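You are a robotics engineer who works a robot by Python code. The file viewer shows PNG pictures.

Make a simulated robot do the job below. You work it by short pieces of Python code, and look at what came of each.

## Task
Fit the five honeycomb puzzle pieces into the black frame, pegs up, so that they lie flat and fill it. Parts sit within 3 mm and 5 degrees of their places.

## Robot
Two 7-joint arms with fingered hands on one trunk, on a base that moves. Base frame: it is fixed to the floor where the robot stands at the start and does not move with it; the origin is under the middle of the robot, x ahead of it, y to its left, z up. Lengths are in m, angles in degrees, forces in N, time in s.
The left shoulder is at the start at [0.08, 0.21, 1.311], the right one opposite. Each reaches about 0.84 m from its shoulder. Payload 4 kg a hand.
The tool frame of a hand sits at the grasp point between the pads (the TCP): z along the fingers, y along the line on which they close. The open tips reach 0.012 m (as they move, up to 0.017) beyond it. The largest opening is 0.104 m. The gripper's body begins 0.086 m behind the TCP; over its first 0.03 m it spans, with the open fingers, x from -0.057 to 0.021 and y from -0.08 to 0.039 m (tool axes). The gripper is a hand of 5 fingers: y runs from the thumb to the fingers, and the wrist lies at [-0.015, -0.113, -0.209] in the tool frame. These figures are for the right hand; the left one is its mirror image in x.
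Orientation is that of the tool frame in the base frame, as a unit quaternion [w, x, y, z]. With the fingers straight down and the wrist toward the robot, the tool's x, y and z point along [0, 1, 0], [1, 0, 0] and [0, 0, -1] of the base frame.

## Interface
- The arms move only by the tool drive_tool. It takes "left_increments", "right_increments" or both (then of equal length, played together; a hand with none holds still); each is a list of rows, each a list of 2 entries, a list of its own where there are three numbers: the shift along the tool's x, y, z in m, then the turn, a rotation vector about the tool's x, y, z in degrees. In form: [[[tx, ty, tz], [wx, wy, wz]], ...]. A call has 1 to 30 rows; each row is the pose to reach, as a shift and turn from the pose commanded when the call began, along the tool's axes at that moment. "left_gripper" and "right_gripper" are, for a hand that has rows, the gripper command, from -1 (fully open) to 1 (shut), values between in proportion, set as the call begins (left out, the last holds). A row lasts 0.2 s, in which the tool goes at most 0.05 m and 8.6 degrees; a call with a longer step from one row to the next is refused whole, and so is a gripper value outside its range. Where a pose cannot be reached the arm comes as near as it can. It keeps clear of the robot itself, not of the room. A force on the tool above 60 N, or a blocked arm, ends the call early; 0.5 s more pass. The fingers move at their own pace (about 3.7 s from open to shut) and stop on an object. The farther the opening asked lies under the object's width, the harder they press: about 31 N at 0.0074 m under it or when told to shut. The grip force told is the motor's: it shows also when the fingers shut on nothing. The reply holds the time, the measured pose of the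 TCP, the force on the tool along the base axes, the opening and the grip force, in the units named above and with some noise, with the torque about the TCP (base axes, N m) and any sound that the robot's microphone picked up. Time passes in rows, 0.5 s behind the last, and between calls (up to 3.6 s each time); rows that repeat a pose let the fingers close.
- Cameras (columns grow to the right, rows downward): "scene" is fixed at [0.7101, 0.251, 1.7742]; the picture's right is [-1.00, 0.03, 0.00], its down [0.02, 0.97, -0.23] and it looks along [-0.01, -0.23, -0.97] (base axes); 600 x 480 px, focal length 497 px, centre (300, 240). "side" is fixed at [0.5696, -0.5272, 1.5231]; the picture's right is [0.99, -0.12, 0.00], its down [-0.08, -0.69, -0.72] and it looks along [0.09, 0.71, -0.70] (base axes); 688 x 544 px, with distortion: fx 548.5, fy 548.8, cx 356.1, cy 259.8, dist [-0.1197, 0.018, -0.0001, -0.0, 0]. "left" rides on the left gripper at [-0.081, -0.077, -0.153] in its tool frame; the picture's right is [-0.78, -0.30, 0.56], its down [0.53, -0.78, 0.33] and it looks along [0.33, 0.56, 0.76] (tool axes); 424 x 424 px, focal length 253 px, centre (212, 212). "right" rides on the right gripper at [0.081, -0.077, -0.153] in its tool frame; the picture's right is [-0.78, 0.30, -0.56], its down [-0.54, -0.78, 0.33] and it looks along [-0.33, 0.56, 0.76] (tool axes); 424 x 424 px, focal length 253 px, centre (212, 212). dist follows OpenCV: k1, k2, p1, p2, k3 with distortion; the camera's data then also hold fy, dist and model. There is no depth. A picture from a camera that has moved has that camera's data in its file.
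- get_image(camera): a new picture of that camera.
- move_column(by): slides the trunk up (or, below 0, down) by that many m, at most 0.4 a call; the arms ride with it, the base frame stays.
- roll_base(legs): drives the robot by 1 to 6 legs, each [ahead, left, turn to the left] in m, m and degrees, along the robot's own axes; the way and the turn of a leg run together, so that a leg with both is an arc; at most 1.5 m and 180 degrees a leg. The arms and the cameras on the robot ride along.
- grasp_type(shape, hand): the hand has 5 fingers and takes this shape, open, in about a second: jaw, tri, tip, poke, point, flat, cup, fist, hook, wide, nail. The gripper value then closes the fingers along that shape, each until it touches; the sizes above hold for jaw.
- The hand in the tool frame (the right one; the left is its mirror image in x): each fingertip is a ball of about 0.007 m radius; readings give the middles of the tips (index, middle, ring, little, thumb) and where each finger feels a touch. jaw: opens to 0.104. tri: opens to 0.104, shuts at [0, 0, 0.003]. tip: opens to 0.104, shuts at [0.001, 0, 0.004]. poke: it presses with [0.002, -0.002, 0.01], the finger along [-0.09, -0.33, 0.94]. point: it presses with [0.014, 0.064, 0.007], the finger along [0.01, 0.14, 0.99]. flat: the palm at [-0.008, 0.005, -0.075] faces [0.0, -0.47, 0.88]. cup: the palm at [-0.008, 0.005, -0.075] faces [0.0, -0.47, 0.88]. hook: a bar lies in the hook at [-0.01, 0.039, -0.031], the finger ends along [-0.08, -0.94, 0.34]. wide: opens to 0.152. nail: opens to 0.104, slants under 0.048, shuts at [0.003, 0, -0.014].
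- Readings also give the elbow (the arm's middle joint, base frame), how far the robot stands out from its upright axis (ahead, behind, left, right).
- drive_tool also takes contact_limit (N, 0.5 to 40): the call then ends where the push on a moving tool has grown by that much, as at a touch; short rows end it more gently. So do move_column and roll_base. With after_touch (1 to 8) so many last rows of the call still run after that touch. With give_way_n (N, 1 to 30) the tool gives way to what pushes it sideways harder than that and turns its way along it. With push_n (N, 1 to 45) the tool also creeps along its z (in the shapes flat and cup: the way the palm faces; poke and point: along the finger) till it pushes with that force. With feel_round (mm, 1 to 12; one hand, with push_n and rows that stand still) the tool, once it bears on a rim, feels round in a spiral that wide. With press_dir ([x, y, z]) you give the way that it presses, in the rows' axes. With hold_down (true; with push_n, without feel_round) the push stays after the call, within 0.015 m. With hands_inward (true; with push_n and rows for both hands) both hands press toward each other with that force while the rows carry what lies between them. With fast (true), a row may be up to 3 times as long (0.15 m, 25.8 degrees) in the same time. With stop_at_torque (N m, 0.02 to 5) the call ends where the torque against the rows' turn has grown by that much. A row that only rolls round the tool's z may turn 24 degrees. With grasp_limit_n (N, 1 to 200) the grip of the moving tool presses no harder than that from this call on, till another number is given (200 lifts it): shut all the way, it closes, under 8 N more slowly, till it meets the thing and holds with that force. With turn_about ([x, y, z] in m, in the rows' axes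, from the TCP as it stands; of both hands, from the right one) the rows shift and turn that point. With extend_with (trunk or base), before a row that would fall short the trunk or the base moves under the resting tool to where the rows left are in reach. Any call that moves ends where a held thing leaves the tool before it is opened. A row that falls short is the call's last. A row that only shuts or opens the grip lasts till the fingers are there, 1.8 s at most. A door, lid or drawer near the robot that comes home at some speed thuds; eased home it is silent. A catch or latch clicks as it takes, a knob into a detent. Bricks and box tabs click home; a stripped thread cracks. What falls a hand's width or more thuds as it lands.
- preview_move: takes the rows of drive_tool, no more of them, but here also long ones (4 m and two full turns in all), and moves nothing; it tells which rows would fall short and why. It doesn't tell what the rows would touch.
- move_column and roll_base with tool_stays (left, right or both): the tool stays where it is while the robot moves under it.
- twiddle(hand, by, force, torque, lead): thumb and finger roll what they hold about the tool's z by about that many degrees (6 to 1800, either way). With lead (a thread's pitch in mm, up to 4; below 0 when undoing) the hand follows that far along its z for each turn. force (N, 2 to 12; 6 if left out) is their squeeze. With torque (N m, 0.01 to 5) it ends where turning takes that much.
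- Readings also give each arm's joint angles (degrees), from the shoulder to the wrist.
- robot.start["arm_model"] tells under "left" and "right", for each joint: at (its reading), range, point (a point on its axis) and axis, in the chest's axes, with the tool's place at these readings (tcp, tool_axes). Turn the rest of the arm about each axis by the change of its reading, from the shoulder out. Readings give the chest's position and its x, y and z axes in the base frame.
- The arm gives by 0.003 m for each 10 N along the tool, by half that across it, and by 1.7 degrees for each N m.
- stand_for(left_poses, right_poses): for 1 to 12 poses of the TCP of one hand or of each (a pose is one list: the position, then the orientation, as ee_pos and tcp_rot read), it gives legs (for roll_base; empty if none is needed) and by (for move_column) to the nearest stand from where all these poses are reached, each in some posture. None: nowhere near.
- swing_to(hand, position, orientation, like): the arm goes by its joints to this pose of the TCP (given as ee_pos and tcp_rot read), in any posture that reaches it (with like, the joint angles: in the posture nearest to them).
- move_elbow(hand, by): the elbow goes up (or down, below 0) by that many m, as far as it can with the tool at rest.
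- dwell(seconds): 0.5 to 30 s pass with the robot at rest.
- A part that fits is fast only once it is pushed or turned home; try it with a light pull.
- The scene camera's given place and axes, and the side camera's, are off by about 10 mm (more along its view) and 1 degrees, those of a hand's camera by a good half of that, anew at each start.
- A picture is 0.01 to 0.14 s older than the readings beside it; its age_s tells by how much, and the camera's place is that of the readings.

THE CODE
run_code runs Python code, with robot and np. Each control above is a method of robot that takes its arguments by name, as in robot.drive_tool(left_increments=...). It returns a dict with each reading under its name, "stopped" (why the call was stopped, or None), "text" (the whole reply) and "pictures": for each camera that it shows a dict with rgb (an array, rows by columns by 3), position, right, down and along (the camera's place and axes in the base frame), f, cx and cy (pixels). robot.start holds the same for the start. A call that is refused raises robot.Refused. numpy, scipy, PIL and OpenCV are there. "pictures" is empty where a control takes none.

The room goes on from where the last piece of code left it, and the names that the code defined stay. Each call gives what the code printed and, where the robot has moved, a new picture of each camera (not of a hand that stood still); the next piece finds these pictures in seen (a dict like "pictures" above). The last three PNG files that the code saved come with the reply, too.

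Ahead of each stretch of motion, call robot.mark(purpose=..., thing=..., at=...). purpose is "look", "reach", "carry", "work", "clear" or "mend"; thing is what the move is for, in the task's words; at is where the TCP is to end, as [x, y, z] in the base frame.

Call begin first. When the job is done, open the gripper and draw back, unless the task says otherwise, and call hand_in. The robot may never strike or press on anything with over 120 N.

Request:
begin()

```text
The code runs in /workdir/runs/start0.
time_s: 0.0
left_ee_pos: [0.4629, 0.2033, 1.1058]
left_tcp_rot: [0.0, 0.707, 0.707, 0.0]
left_ft_force: [-0.6, 0.2, -0.7]
left_torque: [0.01, 0.0, 0.0]
left_opening: 0.1038
left_finger_force: 0.1
left_shape: jaw
left_fingertips: [[-0.0061, 0.0584, 0.0032], [0.0109, 0.0591, 0.0039], [0.0281, 0.0607, -0.0001], [0.0432, 0.0571, -0.0189], [-0.0002, -0.0589, 0.0028]]
left_joint angles: [4.0, 31.1, -2.6, 120.0, 2.3, -113.9, 0.4]
left_elbow: [0.2179, 0.2182, 1.0481]
right_ee_pos: [0.5328, -0.172, 1.1397]
right_tcp_rot: [-0.001, 0.708, 0.707, 0.001]
right_ft_force: [0.6, 0.4, -0.4]
right_torque: [0.02, 0.02, 0.02]
right_opening: 0.1039
right_finger_force: 0.0
right_shape: jaw
right_fingertips: [[0.006, 0.0576, 0.003], [-0.0112, 0.0597, 0.0042], [-0.0282, 0.0595, -0.0002], [-0.0427, 0.0574, -0.0189], [0.0003, -0.0583, 0.0015]]
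right_joint angles: [3.7, 45.2, -9.7, 103.7, 3.9, -111.2, 8.1]
right_elbow: [0.2789, -0.226, 1.0833]
trunk travel left (down, up): [-0.686, 0.154]
robot x, y, heading: [-0.0021, -0.0013, -0.1]
stands out: [0.609, 0.27, 0.279, 0.279]
chest position: [0.0025, 0.0003, 1.3097]
chest axes: [[1.0, 0.0, -0.0026], [0.0, 1.0, 0.0], [0.0026, 0.0, 1.0]]
at 0 s; pictures: scene, right, left, side
```

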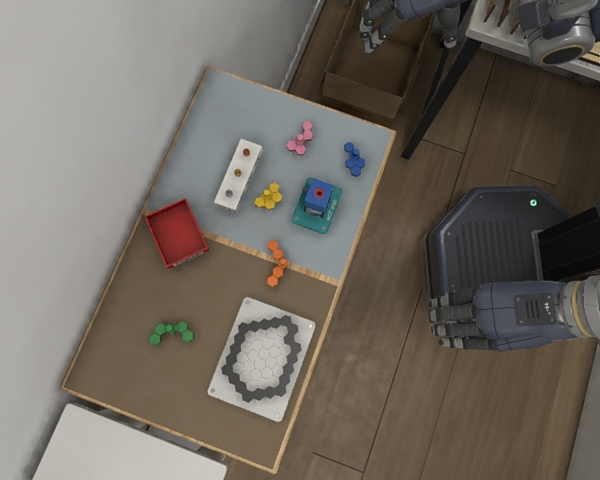

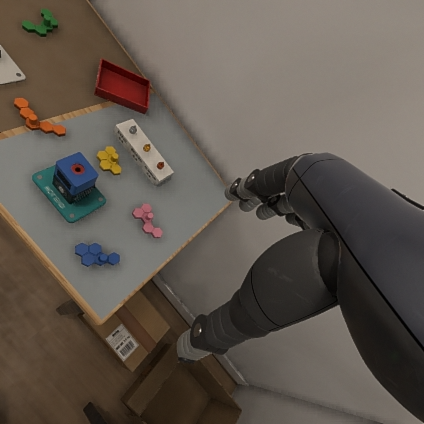

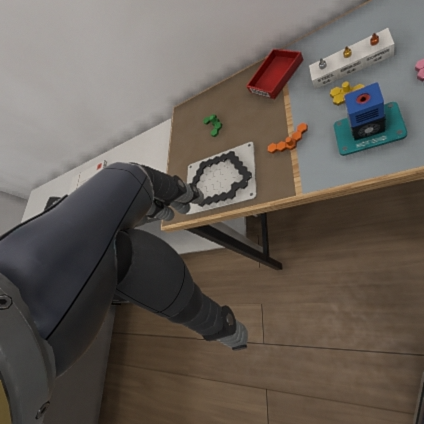

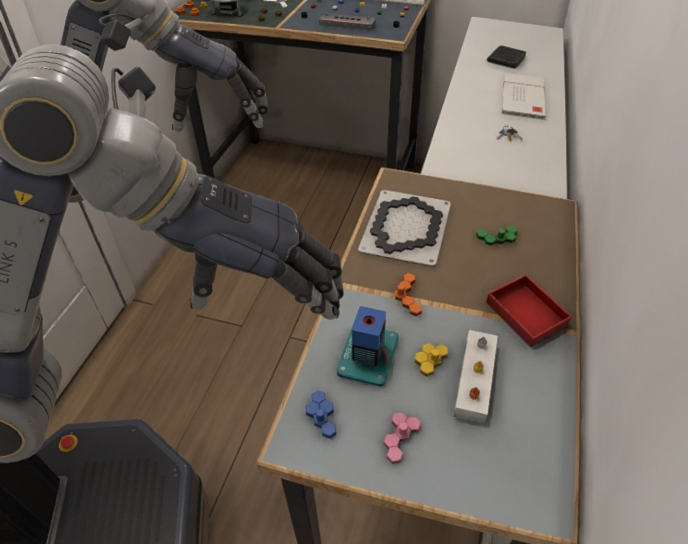

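```python
import cv2, json
from PIL import Image
S=robot.start
print(S.keys())
print(S['arm_model'])
for k,p in S['pictures'].items():
    print(k,{a:(b if a!='rgb' else b.shape) for a,b in p.items()})
def crop(p,box,s,name):
    im=p['rgb'] if isinstance(p,dict) else p
    x0,y0,x1,y1=box
    o=cv2.resize(np.ascontiguousarray(im[y0:y1,x0:x1]),None,fx=s,fy=s,interpolation=cv2.INTER_CUBIC)
    Image.fromarray(o).save(name); return o
crop(S['pictures']['scene'],(195,285,335,435),7,'a.png')
crop(S['pictures']['scene'],(230,105,390,300),5,'b.png')
crop(S['pictures']['side'],(280,170,580,480),3.4,'c.png');
```

```text
dict_keys(['stopped', 'text', 'time_s', 'left_ee_pos', 'left_tcp_rot', 'left_ft_force', 'left_torque', 'left_opening', 'left_finger_force', 'left_shape', 'left_fingertips', 'left_joint angles', 'left_elbow', 'right_ee_pos', 'right_tcp_rot', 'right_ft_force', 'right_torque', 'right_opening', 'right_finger_force', 'right_shape', 'right_fingertips', 'right_joint angles', 'right_elbow', 'trunk travel left (down, up)', 'robot x, y, heading', 'stands out', 'chest position', 'chest axes', 'pictures', 'arm_model'])
{'left': {'at': [3.98, 31.07, -2.62, 120.0, 2.32, -113.92, 0.38], 'range': [[-107.0, 107.0], [-66.0, 124.0], [-147.0, 147.0], [2.0, 147.0], [-164.0, 164.0], [-115.0, 115.0], [-172.0, 172.0]], 'point': [[0.0764, 0.2099, 0.0703], [0.0766, 0.2099, 0.0003], [0.1231, 0.2132, -0.0767], [0.2146, 0.2204, -0.2666], [0.2434, 0.2191, -0.1729], [0.3417, 0.2178, 0.0058], [0.3841, 0.2179, -0.0499]], 'axis': [[-0.0026, 0.0, 1.0], [0.0694, -0.9976, 0.0001], [-0.517, -0.0358, 0.8552], [0.0303, -0.9993, -0.0236], [-0.4823, 0.006, -0.876], [-0.0052, -1.0, -0.0041], [-0.6051, -0.0001, 0.7961]], 'slides': [False, False, False, False, False, False, False], 'tcp': [0.4561, 0.2029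, -0.2029], 'tool_axes': [[-0.0001, 1.0, 0.0001], [1.0, 0.0001, 0.0042], [0.0042, 0.0001, -1.0]]}, 'right': {'at': [3.75, 45.15, -9.67, 103.67, 3.86, -111.23, 8.09], 'range': [[-107.0, 107.0], [-66.0, 124.0], [-147.0, 147.0], [2.0, 147.0], [-164.0, 164.0], [-115.0, 115.0], [-172.0, 172.0]], 'point': [[0.0764, -0.2101, 0.0703], [0.0766, -0.2101, 0.0003], [0.1404, -0.2142, -0.063], [0.2753, -0.2264, -0.2247], [0.3077, -0.2136, -0.1331], [0.4128, -0.1872, 0.0398], [0.4552, -0.1872, -0.0159]], 'axis': [[0.0026, 0.0, -1.0], [-0.0653, -0.9979, -0.0002], [0.7093, -0.0463, -0.7034], [0.0535, -0.9914, 0.1192], [0.5153, 0.1296, 0.8471], [0.1109, -0.9903, 0.0841], [0.6055, 0.0002, -0.7958]], 'slides': [False, False, False, False, False, False, False], 'tcp': [0.5273, -0.1721, -0.1689], 'tool_axes': [[0.0011, 1.0, 0.0011], [1.0, -0.0011, 0.0047], [0.0047, 0.0011, -1.0]]}}
scene {'position': array([0.7101, 0.251 , 1.7742]), 'right': array([-0.9997,  0.0253,  0.    ]), 'down': array([ 0.0246,  0.9732, -0.2285]), 'along': array([-0.0058, -0.2284, -0.9736]), 'f': 496.9, 'cx': 300.0, 'cy': 240.0, 'age_s': 0.037, 'rgb': (480, 600, 3)}
right {'position': array([ 0.4558, -0.0906,  1.2928]), 'right': array([ 0.2947, -0.7775,  0.5555]), 'down': array([-0.7783, -0.5326, -0.3326]), 'along': array([ 0.5545, -0.3342, -0.7621]), 'f': 253.3, 'cx': 212.0, 'cy': 212.0, 'age_s': 0.044, 'rgb': (424, 424, 3)}
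left {'position': array([0.3856, 0.1211, 1.26  ]), 'right': array([-0.2956, -0.7767, -0.5561]), 'down': array([-0.7776,  0.5338, -0.3322]), 'along': array([ 0.5549,  0.3342, -0.7618]), 'f': 253.3, 'cx': 212.0, 'cy': 212.0, 'age_s': 0.018, 'rgb': (424, 424, 3)}
side {'position': array([ 0.5696, -0.5272,  1.5231]), 'right': array([ 0.9926, -0.1216,  0.    ]), 'down': array([-0.0845, -0.6901, -0.7187]), 'along': array([ 0.0874,  0.7134, -0.6953]), 'f': 548.5, 'cx': 356.1, 'cy': 259.8, 'fy': 548.8, 'dist': array([-1.197e-01,  1.800e-02, -1.000e-04, -0.000e+00,  0.000e+00]), 'model': 'radial', 'age_s': 0.039, 'rgb': (544, 688, 3)}
at 0 s; pictures: a.png, b.png, c.png
```

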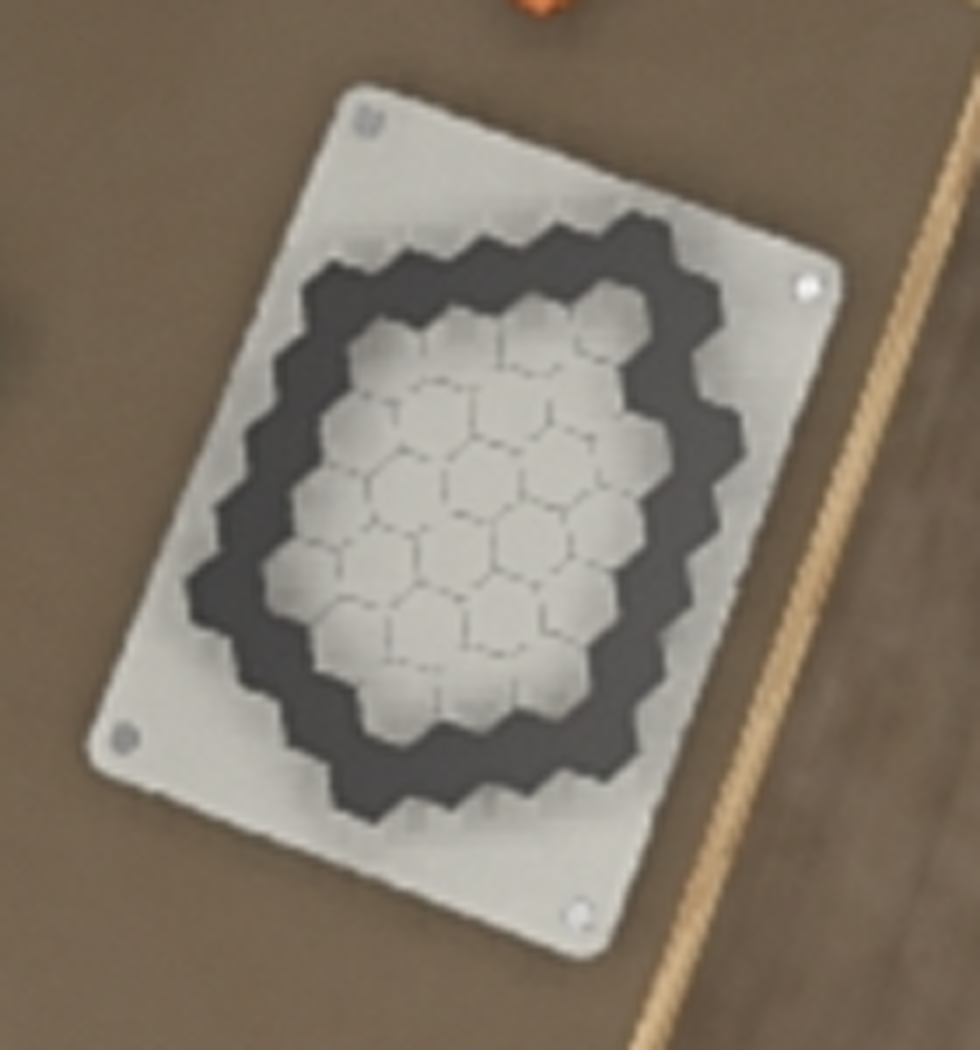

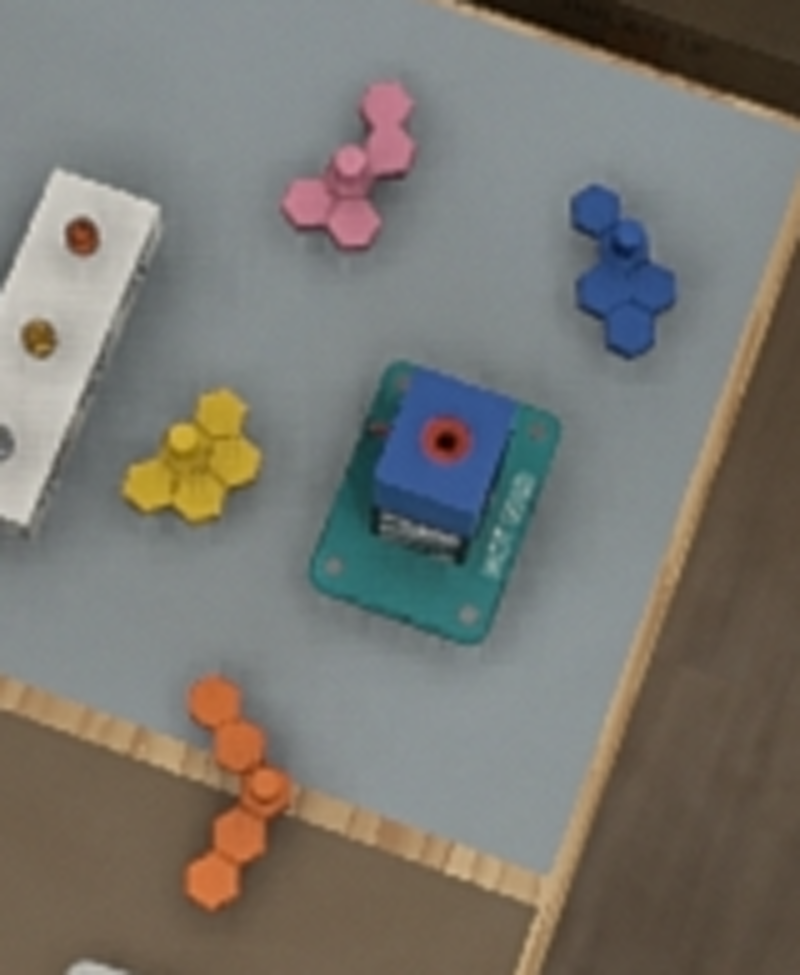

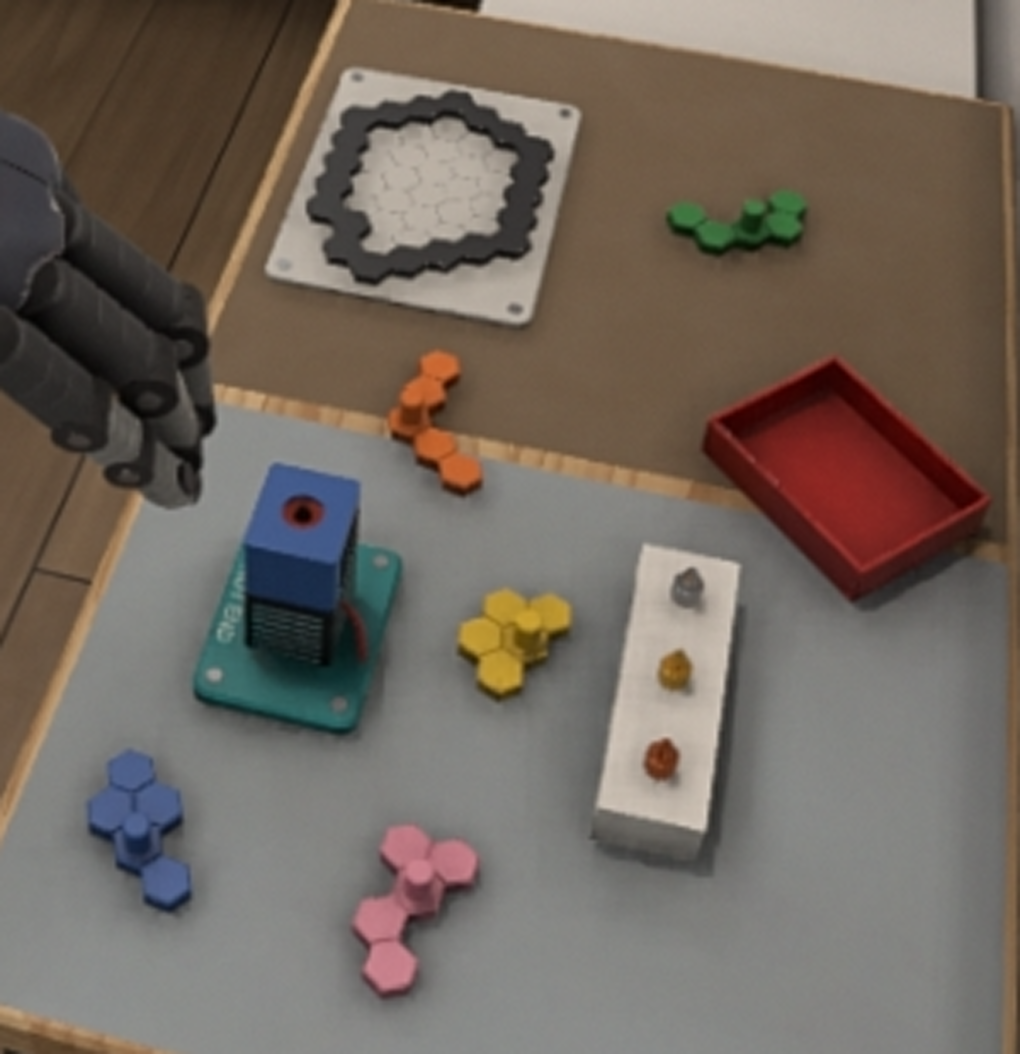

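```python
def grab(cam,n=8):
    ims=[]
    for i in range(n):
        r=robot.get_image(camera=cam)
        p=r['pictures'][cam] if 'pictures' in r else r
        ims.append(p['rgb'].astype(np.float32))
    p=dict(p); p['rgb']=np.clip(np.mean(ims,0)+.5,0,255).astype(np.uint8); p['f32']=np.mean(ims,0)
    return p
r=robot.get_image(camera='scene'); print(r.keys()); print(r.get('text'))
P0={c:grab(c,8) for c in ['scene','side','left','right']}
crop(P0['scene'],(135,305,205,360),12,'a.png')
crop(P0['side'],(465,215,530,255),14,'b.png')
crop(P0['left'],(170,90,330,230),6,'c.png');
```

```text
dict_keys(['stopped', 'text', 'taken', 'pictures'])
taken
at 0 s; pictures: a.png, b.png, c.png
```

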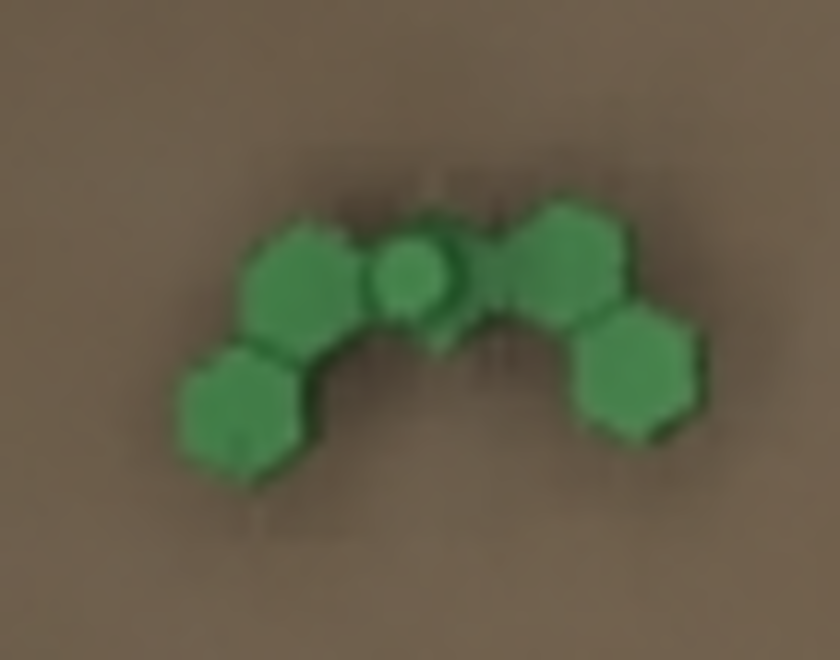

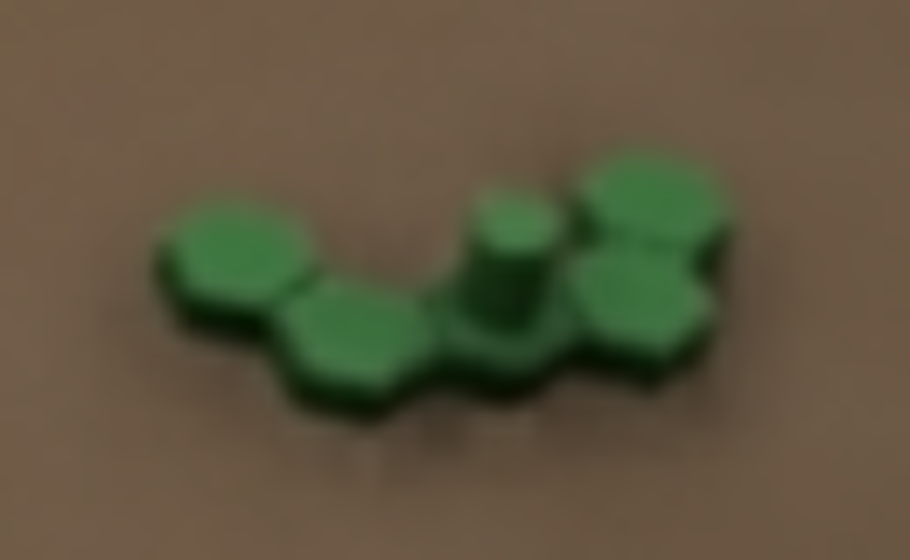

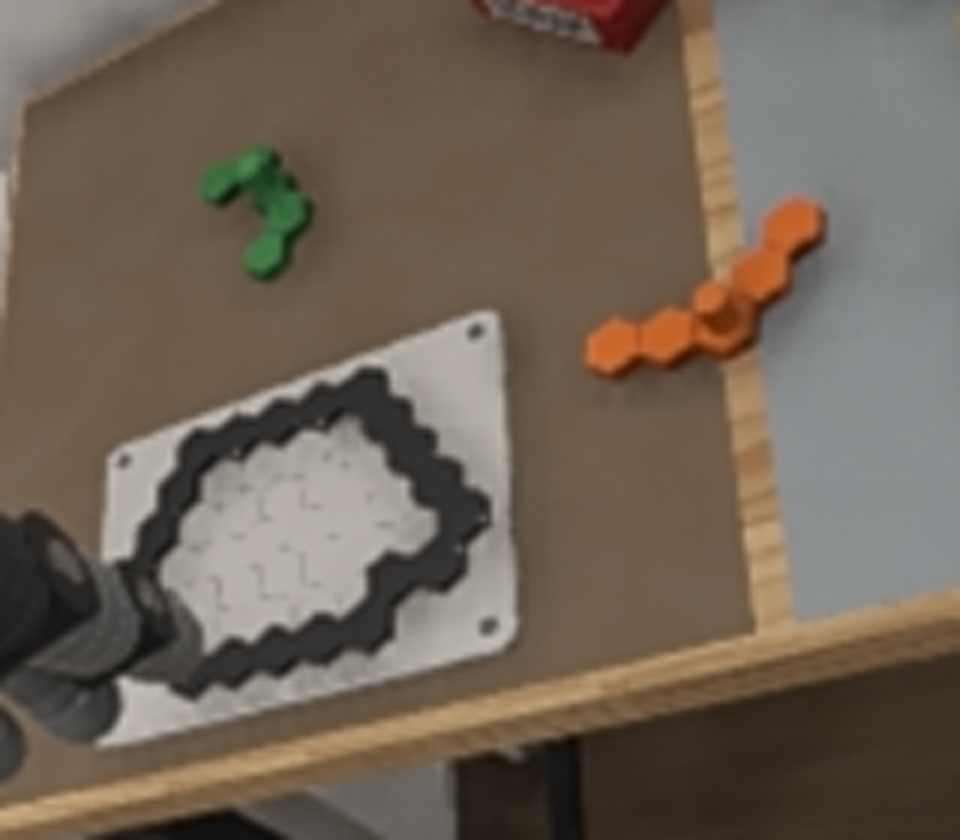

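```python
crop(P0['right'],(0,90,180,280),5.5,'a.png')
crop(P0['right'],(0,0,90,90),8,'b.png')
crop(P0['left'],(290,20,424,170),6,'c.png');
```

```text
at 0 s; pictures: a.png, b.png, c.png
```

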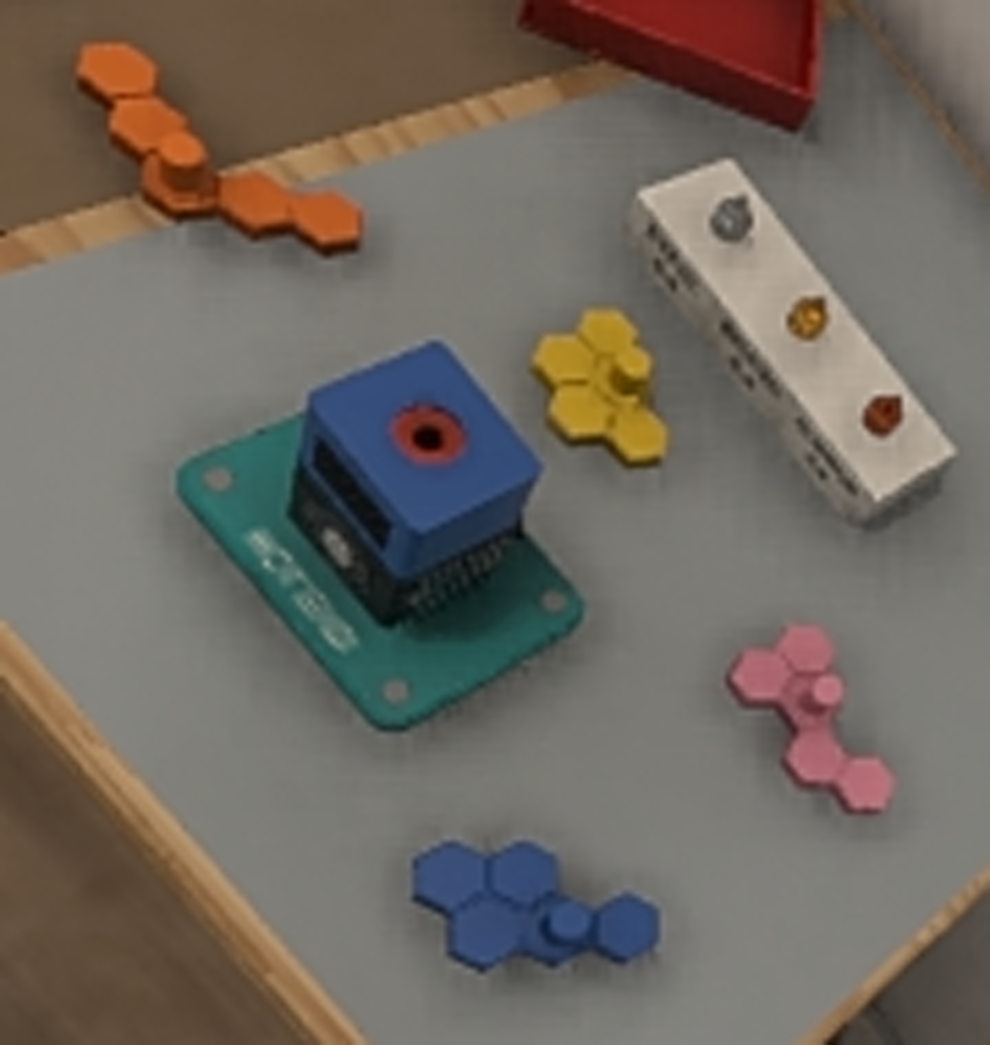

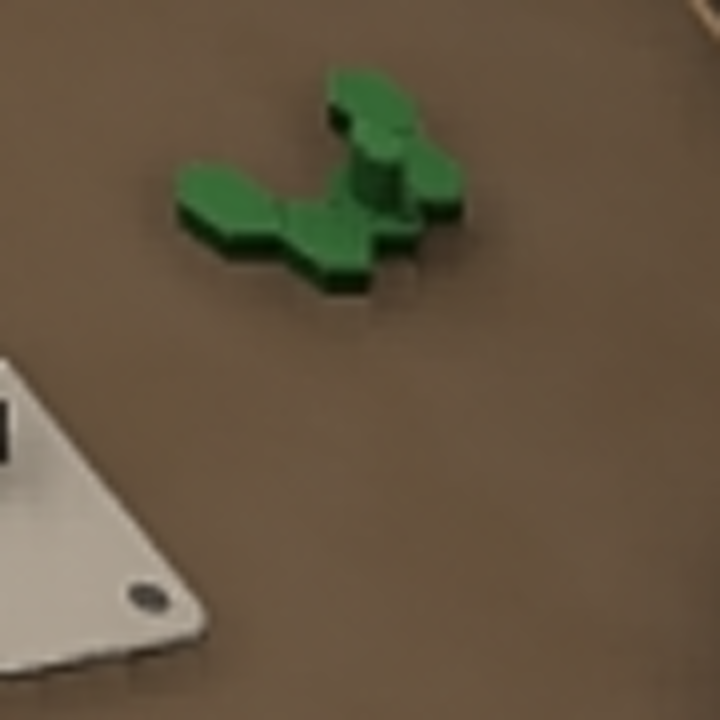

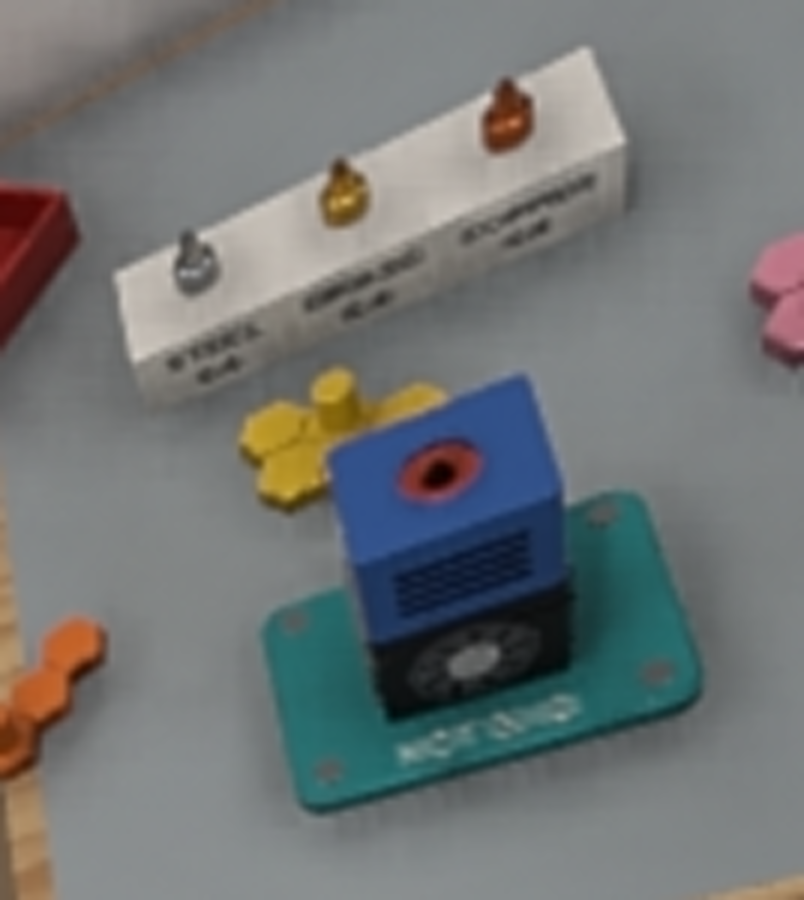

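```python
from scipy.spatial.transform import Rotation as Rot
from scipy.optimize import least_squares
def camR(p):
    R=np.array([p['right'],p['down'],p['along']],float).T
    u,_,v=np.linalg.svd(R); return u@v
def campose(p,d=None):
    R=camR(p); t=np.array(p['position'],float)
    if d is not None:
        t=t+R@d[:3]; R=R@Rot.from_rotvec(d[3:6]).as_matrix()
    return R,t
def proj(p,X,d=None):
    R,t=campose(p,d); Y=(np.atleast_2d(X)-t)@R
    x=Y[:,0]/Y[:,2]; y=Y[:,1]/Y[:,2]
    if 'dist' in p:
        k1,k2,p1,p2,k3=p['dist']; r2=x*x+y*y; s=1+k1*r2+k2*r2*r2+k3*r2**3
        x,y=x*s+2*p1*x*y+p2*(r2+2*x*x), y*s+p1*(r2+2*y*y)+2*p2*x*y
    return np.c_[p['cx']+p['f']*x,p['cy']+p.get('fy',p['f'])*y]
def ray(p,uv,d=None):
    R,t=campose(p,d); uv=np.atleast_2d(uv).astype(float)
    x=(uv[:,0]-p['cx'])/p['f']; y=(uv[:,1]-p['cy'])/p.get('fy',p['f'])
    if 'dist' in p:
        k1,k2,p1,p2,k3=p['dist']; x0,y0=x.copy(),y.copy()
        for i in range(10):
            r2=x*x+y*y; s=1+k1*r2+k2*r2*r2; x=x0/s; y=y0/s
    return t,np.c_[x,y,np.ones_like(x)]@R.T
def onz(p,uv,z,d=None):
    t,v=ray(p,uv,d); return t+v*((z-t[2])/v[:,2])[:,None]
obs=[]
def add(cam,org,s,**k):
    for n,(a,b) in k.items(): obs.append((cam,n,np.array([org[0]+a/s,org[1]+b/s])))
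add('scene',(195,285),7,A=(368,121),B=(807,287),C=(580,914),D=(124,739))
add('side',(280,170),3.4,A=(515,308),B=(283,264),C=(357,77),D=(565,113))
add('left',(170,90),6,A=(476,331),B=(489,626),D=(124,461),o0=(795,220),o1=(760,271),oT=(712,298),o3=(667,333),o4=(613,344),g4=(265,254),g0=(218,180))
add('scene',(230,105),5,p0=(387,104),p1=(391,151),pT=(349,160),p3=(307,202),p4=(355,225),b0=(595,207),bT=(627,235),b2=(601,290),b3=(651,286),b4=(630,329),
 y0=(222,412),y1=(236,459),y2=(198,497),y3=(149,486),yT=(183,438),o0=(214,699),o1=(239,745),oT=(267,785),o3=(239,835),o4=(212,882),H=(446,441),h0=(334,567),h1=(468,614),h2=(538,430),h3=(403,384))
add('scene',(135,305),12,g0=(240,413),g1=(303,290),gT=(410,277),g3=(567,263),g4=(636,371))
add('side',(280,170),3.4,p0=(390,965),p1=(380,918),pT=(418,872),p3=(453,860),p4=(406,845),b0=(166,881),bT=(135,824),b2=(157,802),b3=(112,809),b4=(131,769),
 y0=(500,673),y1=(482,635),y2=(506,605),y3=(549,610),yT=(527,620),o0=(460,468),o1=(436,444),oT=(413,394),o4=(439,365),H=(303,511),h0=(380,562),h2=(214,675),h3=(339,705))
add('side',(465,215),14,g0=(650,195),g1=(637,295),gT=(515,222),g3=(352,335),g4=(235,250))
add('right',(0,90),5.5,o4=(117,67),o3=(146,120),oT=(181,148),o1=(254,196),o0=(326,218),y3=(608,330),y2=(565,357),y1=(583,408),y0=(638,433),yT=(629,361),p3=(806,649),p4=(760,673),pT=(826,690),p1=(814,754),p0=(865,781),
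 b4=(449,873),b2=(523,872),b3=(483,930),bT=(569,920),b0=(627,926),H=(428,436),h1=(217,478),h2=(395,691),h3=(553,600))
add('right',(0,0),8,A=(148,597),g4=(226,200),g3=(327,233),gT=(380,139),g0=(370,100))
add('left',(290,20),6,H=(439,471),h0=(293,620),h1=(329,770),h2=(656,673),h3=(601,514),yT=(333,385),y3=(277,425))
names=sorted({o[1] for o in obs}); cams=['scene','side','left','right']
def tri(n):
    A=np.zeros((3,3));b=np.zeros(3)
    for c,m,uv in obs:
        if m==n:
            t,v=ray(P0[c],uv); v=v[0]/np.linalg.norm(v); M=np.eye(3)-np.outer(v,v); A+=M;b+=M@t
    return np.linalg.solve(A,b)
X0=np.array([tri(n) for n in names])
cell=[i for i,n in enumerate(names) if n[0] in 'opbyg' and n[1]!='T']
tops=[i for i,n in enumerate(names) if n[0] in 'opbyg' and n[1]=='T']
scr=[i for i,n in enumerate(names) if n in 'ABCD']
def res(x):
    D=x[:24].reshape(4,6); X=x[24:].reshape(-1,3); r=[]
    for c,n,uv in obs: r+=list((proj(P0[c],X[names.index(n)],D[cams.index(c)])[0]-uv)/0.3)
    for i in range(4):
        k=1 if i<2 else .55
        r+=list(D[i,:3]/(np.array([.006,.006,.01])*k))+list(D[i,3:]/(np.radians(.6)*k))
    for g in (cell,tops,scr): r+=list((X[g,2]-X[g,2].mean())/.0003)
    return np.array(r)
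sol=least_squares(res,np.r_[np.zeros(24),X0.ravel()],x_scale=.01)
D=dict(zip(cams,sol.x[:24].reshape(4,6))); X=dict(zip(names,sol.x[24:].reshape(-1,3)))
np.set_printoptions(precision=4,suppress=True,linewidth=150)
print(np.sqrt(np.mean(sol.fun[:2*len(obs)]**2))*.3)
for c in cams: print(c,D[c][:3],np.degrees(D[c][3:]))
for n,x0 in zip(names,X0): print(n,X[n],x0)
```

```text
0.20694682478858897
scene [-0.0036  0.003   0.0002] [-0.5989  0.8789  0.4523]
side [ 0.0064 -0.003   0.0116] [-0.5484  0.0504 -0.2324]
left [ 0.0005  0.0006 -0.0126] [0.1597 0.1783 0.1621]
right [-0.001   0.0012  0.0056] [-0.1911 -0.3214 -0.1786]
A [0.7976 0.1601 0.8259] [0.7971 0.1588 0.8338]
B [0.6803 0.2087 0.8258] [0.6792 0.2047 0.8367]
C [0.7456 0.3663 0.8259] [0.7443 0.3528 0.8474]
D [0.8632 0.3186 0.8259] [0.8607 0.3151 0.8345]
H [ 0.657  -0.027   0.9055] [ 0.6589 -0.0265  0.909 ]
b0 [ 0.5863 -0.1491  0.8291] [ 0.5883 -0.1534  0.84  ]
b2 [ 0.586  -0.1131  0.8293] [ 0.5877 -0.1177  0.8418]
b3 [ 0.5662 -0.1135  0.8291] [ 0.568  -0.1182  0.8415]
b4 [ 0.5759 -0.0958  0.8292] [ 0.5775 -0.1006  0.8424]
bT [ 0.5759 -0.1309  0.8444] [ 0.5778 -0.1352  0.8553]
g0 [0.969  0.2234 0.8292] [0.9689 0.2229 0.835 ]
g1 [0.9605 0.2045 0.8292] [0.9588 0.1971 0.8452]
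g3 [0.9196 0.2018 0.8292] [0.9177 0.1958 0.8433]
g4 [0.9083 0.219  0.8291] [0.9078 0.2181 0.8357]
gT [0.9404 0.2039 0.8447] [0.9381 0.1979 0.8594]
h0 [ 0.6986 -0.0002  0.8308] [ 0.7002 -0.0005  0.8355]
h1 [0.6465 0.0209 0.8308] [0.6535 0.0195 0.8295]
h2 [ 0.6158 -0.0534  0.8305] [ 0.618  -0.0536  0.8352]
h3 [ 0.6683 -0.0747  0.8302] [ 0.671  -0.0747  0.8334]
o0 [0.7461 0.0512 0.8293] [0.7471 0.0509 0.8354]
o1 [0.7374 0.0694 0.8291] [0.7383 0.0689 0.8351]
o3 [0.7386 0.105  0.8293] [0.744  0.1037 0.8309]
o4 [0.7493 0.1217 0.8291] [0.7494 0.1207 0.8363]
oT [0.7278 0.0876 0.8446] [0.728  0.087  0.8517]
p0 [ 0.6702 -0.1961  0.8293] [ 0.672  -0.2001  0.8394]
p1 [ 0.6694 -0.1755  0.8292] [ 0.671  -0.1795  0.8393]
p3 [ 0.7034 -0.1542  0.8293] [ 0.7051 -0.1582  0.8396]
p4 [ 0.6853 -0.1445  0.8292] [ 0.6868 -0.1485  0.8394]
pT [ 0.6859 -0.1654  0.8445] [ 0.6878 -0.1694  0.8538]
y0 [ 0.7411 -0.0659  0.8292] [ 0.7419 -0.07    0.8406]
y1 [ 0.7368 -0.046   0.8294] [ 0.7371 -0.0504  0.8425]
y2 [ 0.7513 -0.0309  0.8293] [ 0.7516 -0.0353  0.8417]
y3 [ 0.7702 -0.0366  0.8295] [ 0.7728 -0.0362  0.8331]
yT [ 0.7553 -0.0504  0.8446] [ 0.7582 -0.05    0.8473]
at 0 s; pictures: none, as the robot has not moved
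```

```python
def rect(p,c,half,z,d=None,n=900):
    # top view: up = +x, left = +y
    g=(np.arange(n)+.5)/n*2*half-half
    YY,XX=np.meshgrid(c[1]-g,c[0]-g)
    uv=proj(p,np.c_[XX.ravel(),YY.ravel(),np.full(n*n,z)],d)-.5
    return cv2.remap(p['rgb'],uv[:,0].reshape(n,n).astype(np.float32),uv[:,1].reshape(n,n).astype(np.float32),cv2.INTER_CUBIC)
rows=[[(385,355),(461,343),(537,333),(612,322)],[(358,430),(434,418),(511,406),(587,396)],[(330,504),(406,491),(482,479),(558,467),(633,455)],[(302,578),(378,566),(455,553),(531,541),(606,528)],[(350,640),(427,628),(503,616),(579,603)],[(399,705),(476,692),(552,679)]]
uv=np.array([(195+a/7,285+b/7) for r in rows for a,b in r])
W=onz(P0['scene'],uv,0.8255,D['scene'])[:,:2]
def hexxy(c,a=1): c=np.atleast_2d(c); return a*np.c_[c[:,0]+.5*c[:,1],np.sqrt(3)/2*c[:,1]]
def R2(t): return np.array([[np.cos(t),-np.sin(t)],[np.sin(t),np.cos(t)]])
def lattice(W,o,dirv,a=.0203):
    th=np.arctan2(dirv[1],dirv[0]); L=(W-o)@R2(th)/a
    r=np.round(L[:,1]/(np.sqrt(3)/2)); q=np.round(L[:,0]-.5*r); c=np.c_[q,r].astype(int)
    s=least_squares(lambda x:(hexxy(c,x[3])@R2(x[2]).T+x[:2]-W).ravel()*1e3,[*o,th,a])
    return [tuple(map(int,k)) for k in c],s.x,np.abs(s.fun).max()
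FC,Fx,e=lattice(W,W[10],W[8]-W[12]); print(FC,Fx,np.degrees(Fx[2]),e)
PC={};PX={}
for k,nb in zip('obpyg',['o1','b0','p1','y0','g1']):
    ns=[k+'T']+[n for n in names if n[0]==k and n[1]!='T']; w=np.array([X[n][:2] for n in ns])
    PC[k],PX[k],e=lattice(w,w[0],X[nb][:2]-w[0]); print(k,PC[k],PX[k],np.degrees(PX[k][2]),e)
def rot60(c,n):
    for i in range(n%6): c=[(-r,q+r) for q,r in c]
    return c
FS=set(FC); pl={}
for k in PC:
    pl[k]=[]
    for n in range(6):
        for o in FC:
            cs=frozenset((q+o[0],r+o[1]) for q,r in rot60(PC[k],n))
            if cs<=FS: pl[k].append((n,o,cs))
sols=[]
def rec(ks,used,cur):
    if not ks: sols.append(dict(cur)); return
    for n,o,cs in pl[ks[0]]:
        if not cs&used: rec(ks[1:],used|cs,cur+[(ks[0],(n,o,cs))])
rec(list(PC),frozenset(),[])
wrap=lambda a:(a+180)%360-180
for s in sols:
    print({k:(v[0],v[1],round(float(wrap(np.degrees(Fx[2]-PX[k][2])+60*v[0])),1)) for k,v in s.items()})
col=dict(o=(255,120,30),b=(40,90,220),p=(250,130,180),y=(240,210,20),g=(40,170,60))
c0=(0.76,0.08);half=.36
im=rect(P0['scene'],c0,half,0.828,D['scene'],1100)
def topx(w,c,half,n): w=np.atleast_2d(w); return np.c_[(c[1]-w[:,1]+half)/(2*half)*n,(c[0]-w[:,0]+half)/(2*half)*n]
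for k,v in sols[0].items():
    for c in v[2]:
        u=topx(hexxy(c,Fx[3])@R2(Fx[2]).T+Fx[:2],c0,half,1100)[0]
        cv2.circle(im,tuple(int(t) for t in u),13,col[k],-1)
        if c==v[1]: cv2.circle(im,tuple(int(t) for t in u),7,(0,0,0),2)
Image.fromarray(im).save('a.png')
```

```text
[(2, -2), (1, -2), (0, -2), (-1, -2), (2, -1), (1, -1), (0, -1), (-1, -1), (2, 0), (1, 0), (0, 0), (-1, 0), (-2, 0), (2, 1), (1, 1), (0, 1), (-1, 1), (-2, 1), (1, 2), (0, 2), (-1, 2), (-2, 2), (0, 3), (-1, 3), (-2, 3)] [0.7684 0.2559 0.1287 0.0204] 7.376823266566675 0.8869781383250008
o [(0, 0), (2, 0), (1, 0), (-1, 1), (-2, 2)] [ 0.7276  0.0875 -1.0921  0.0204] -62.57391074326697 0.37839123127181296
b [(0, 0), (1, 0), (-1, 1), (-1, 0), (-2, 1)] [ 0.5761 -0.1311 -1.0444  0.0204] -59.8423642637197 0.3860016401692201
p [(0, 0), (1, 1), (1, 0), (-1, 0), (0, -1)] [ 0.6863 -0.165  -2.575   0.0202] -147.53670871218316 0.4403532404742283
y [(0, 0), (1, 0), (1, -1), (0, -1), (-1, 0)] [ 0.7559 -0.051  -2.3619  0.0204] -135.32825445793517 0.6175289573523007
g [(0, 0), (1, 1), (1, 0), (-1, 0), (-2, 1)] [0.9401 0.2035 0.0727 0.0204] 4.167254675002697 0.4114570535025952
{'o': (3, (0, 3), -110.0), 'b': (1, (0, -1), 127.2), 'p': (1, (1, -1), -145.1), 'y': (1, (-2, 1), -157.3), 'g': (2, (1, 1), 123.2)}
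at 0 s; pictures: a.png
```

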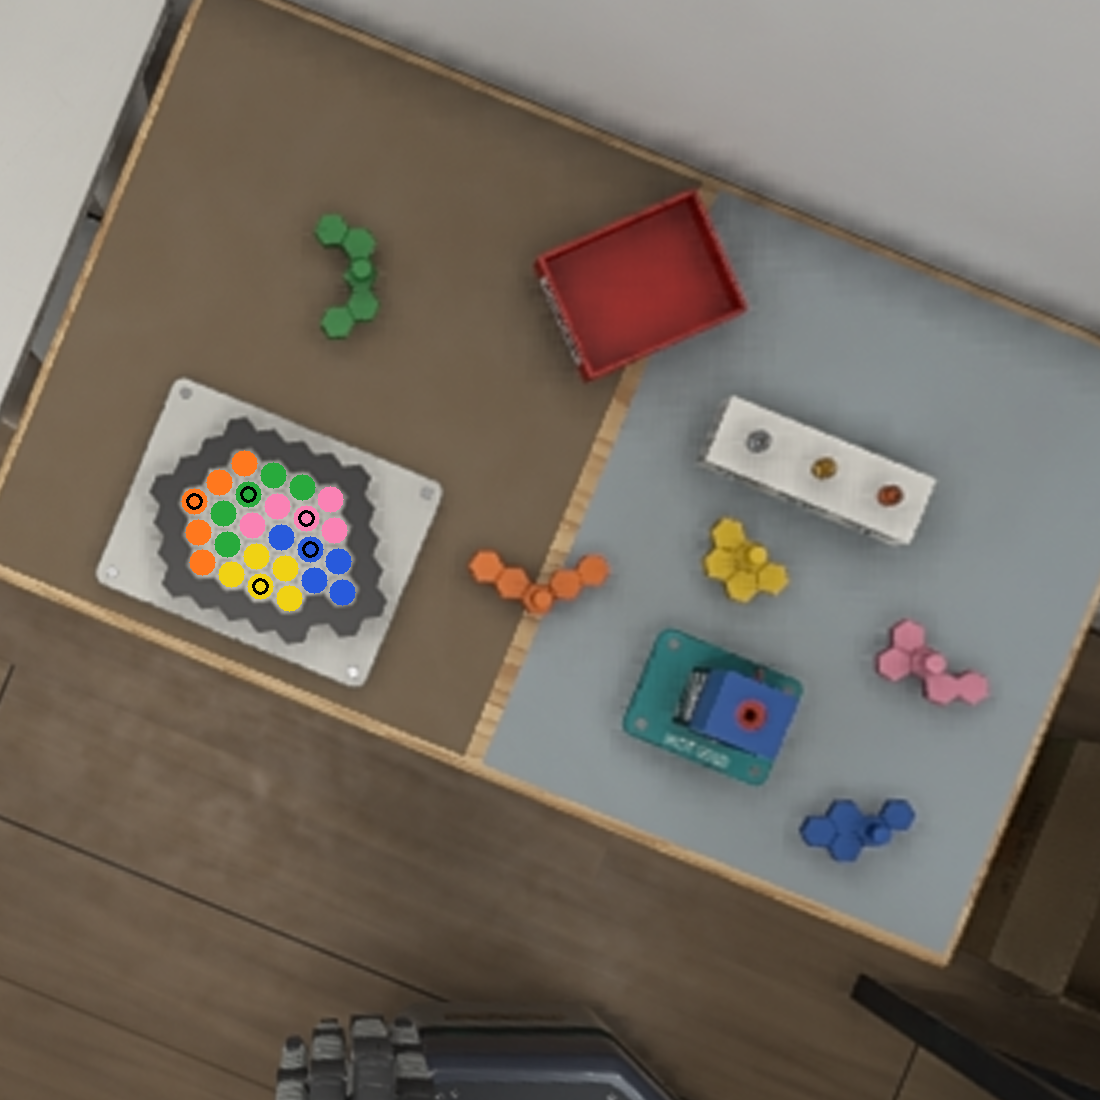

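```python
SOL=sols[0]
AM=S['arm_model']
def fk(h,q,full=False):
    m=AM[h]; R=np.eye(3); t=np.zeros(3); pts=[];axs=[]
    for i in range(7):
        a=np.array(m['axis'][i]);a=a/np.linalg.norm(a); p=np.array(m['point'][i])
        pts.append(R@p+t); axs.append(R@a)
        th=np.radians(q[i]-m['at'][i]); K=np.array([[0,-a[2],a[1]],[a[2],0,-a[0]],[-a[1],a[0],0]])
        Ri=np.eye(3)+np.sin(th)*K+(1-np.cos(th))*K@K
        t=t+R@(p-Ri@p); R=R@Ri
    P=R@np.array(m['tcp'])+t; T=R@np.array(m['tool_axes']).T
    return (P,T,np.array(pts),np.array(axs)) if full else (P,T)
def Rdown(psi):
    c,s=np.cos(np.radians(psi)),np.sin(np.radians(psi))
    return np.array([[-s,c,0],[c,s,0],[0,0,-1]]).T
def ik(h,P,T,q0,it=60):
    q=np.array(q0,float); rg=np.array(AM[h]['range']); mid=rg.mean(1); hw=(rg[:,1]-rg[:,0])/2
    for i in range(it):
        p,R,pts,ax=fk(h,q,True)
        e=np.r_[P-p,.3*Rot.from_matrix(T@R.T).as_rotvec()]
        J=np.r_[np.cross(ax,p-pts).T,.3*ax.T]
        Ji=J.T@np.linalg.inv(J@J.T+1e-4*np.eye(6))
        u=(q-mid)/hw; g=-(u**5*.3+u*.02)
        dq=Ji@e+(np.eye(7)-Ji@J)@g*(i<it-6)
        dq*=min(1,.25/np.abs(dq).max()); q=np.clip(q+np.degrees(dq),rg[:,0],rg[:,1])
    p,R=fk(h,q); err=np.linalg.norm(np.r_[P-p,.3*Rot.from_matrix(T@R.T).as_rotvec()])
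    return q,err,(hw-np.abs(q-mid)).min()
def cellxy(c,F=None):
    F=Fx if F is None else F
    return (hexxy(c,F[3])@R2(F[2]).T+F[:2])
def scan(h,stand,xy,z=.845):
    bx,by,hd,up=stand; Rb=Rot.from_euler('z',hd,degrees=True).as_matrix()
    P=Rb.T@(np.r_[xy,z]-[bx,by,1.3097+up]); out={}
    q0,e,m=ik(h,P,Rdown(0),AM[h]['at'])
    for sg in (1,-1):
        q=q0
        for a in range(0,200,15):
            q,e,m=ik(h,P,Rdown(sg*a),q,20)
            if e>1e-3 or m<6: break
            out[sg*a+hd]=q
    return (min(out),max(out)) if out else None
import time;t0=time.time()
for st in [(.33,.2,-22,0),(.33,.2,-22,.08),(.33,.25,-22,.08),(.3,.2,0,0.0),(.3,.2,0,.08),(.3,.2,0,.14),(.32,.25,-10,.08)]:
    print(st)
    for h in ('right','left'):
        print('  ',h,{k:(scan(h,st,PX[k][:2]),scan(h,st,cellxy(SOL[k][1])[0])) for k in ('obpyg' if h=='right' else 'og')})
print(time.time()-t0)
```

```text
(0.33, 0.2, -22, 0)
   right {'o': ((-142, 173), (-22, 83)), 'b': ((-112, 68), (-67, 113)), 'p': ((-202, 158), (-52, 98)), 'y': ((-157, 128), (-67, 113)), 'g': (None, (-37, 83))}
   left {'o': ((-217, 128), (-217, 83)), 'g': ((-112, 83), (-217, 83))}
(0.33, 0.2, -22, 0.08)
   right {'o': ((-112, 128), None), 'b': ((-142, 173), (-37, 83)), 'p': ((-172, 113), (-37, 83)), 'y': ((-112, 98), (-37, 98)), 'g': (None, (-22, 68))}
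   left {'o': ((-217, 113), (-202, 173)), 'g': ((-97, 68), (-202, 158))}
(0.33, 0.25, -22, 0.08)
   right {'o': ((-127, 128), (-22, 68)), 'b': ((-217, 158), (-67, 98)), 'p': ((-157, 83), (-52, 83)), 'y': ((-127, 83), (-52, 98)), 'g': (None, (-37, 68))}
   left {'o': ((-172, 83), (-202, 158)), 'g': ((-82, 53), (-202, 143))}
(0.3, 0.2, 0, 0.0)
   right {'o': ((-165, 195), (-45, 120)), 'b': ((-120, 150), (-105, 150)), 'p': ((-195, 165), (-90, 135)), 'y': ((-180, 180), (-90, 150)), 'g': ((-30, 60), (-60, 120))}
   left {'o': ((-150, 75), (-165, 150)), 'g': ((-60, 30), (-150, 120))}
(0.3, 0.2, 0, 0.08)
   right {'o': ((-150, 180), (-30, 90)), 'b': ((-150, 135), (-75, 120)), 'p': ((-195, 150), (-60, 105)), 'y': ((-165, 135), (-60, 120)), 'g': ((0, 15), (-45, 90))}
   left {'o': ((-120, 45), (-120, 105)), 'g': ((-15, 0), (-120, 90))}
(0.3, 0.2, 0, 0.14)
   right {'o': ((-120, 135), (0, 60)), 'b': ((-195, 165), (-45, 90)), 'p': ((-165, 105), (-30, 90)), 'y': ((-120, 90), (-45, 105)), 'g': (None, (-15, 75))}
   left {'o': ((-90, 30), (-90, 75)), 'g': (None, (-90, 75))}
(0.32, 0.25, -10, 0.08)
   right {'o': ((-145, 170), (-40, 95)), 'b': ((-160, 170), (-70, 110)), 'p': ((-190, 125), (-70, 110)), 'y': ((-145, 110), (-70, 125)), 'g': (None, (-55, 95))}
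   left {'o': ((-130, 50), (-160, 140)), 'g': ((-55, 20), (-145, 110))}
9.598668336868286
at 0 s; pictures: none, as the robot has not moved
```

```python
ims=[]
for c in ['left','right','scene','side']:
    im=rect(P0[c],(.6,.1),.9,0.0,D[c],600).copy()
    for b,cc in (((0,0),(0,255,0)),((.31,.22),(255,0,0))):
        pts=np.array([(.34,.13),(.2,.28),(-.27,.28),(-.27,-.28),(.2,-.28),(.34,-.13)])+b
        cv2.polylines(im,[topx(pts,(.6,.1),.9,600).astype(np.int32)],True,cc,1)
    ims.append(np.clip(im*1.5,0,255).astype(np.uint8))
Image.fromarray(np.vstack([np.hstack(ims[:2]),np.hstack(ims[2:])])).save('a.png')
crop(np.clip(P0['right']['f32']*2,0,255).astype(np.uint8),(0,200,260,424),4,'b.png')
crop(np.clip(P0['scene']['f32']*1.5,0,255).astype(np.uint8),(300,0,600,480),2.2,'c.png');
print(onz(P0['scene'],[(396,131),(277,472),(62,387),(208,67)],.822,D['scene']))
```

```text
[[ 0.4866 -0.1829  0.822 ]
 [ 0.7497  0.4619  0.822 ]
 [ 1.1386  0.3022  0.822 ]
 [ 0.8749 -0.341   0.822 ]]
at 0 s; pictures: a.png, b.png, c.png
```

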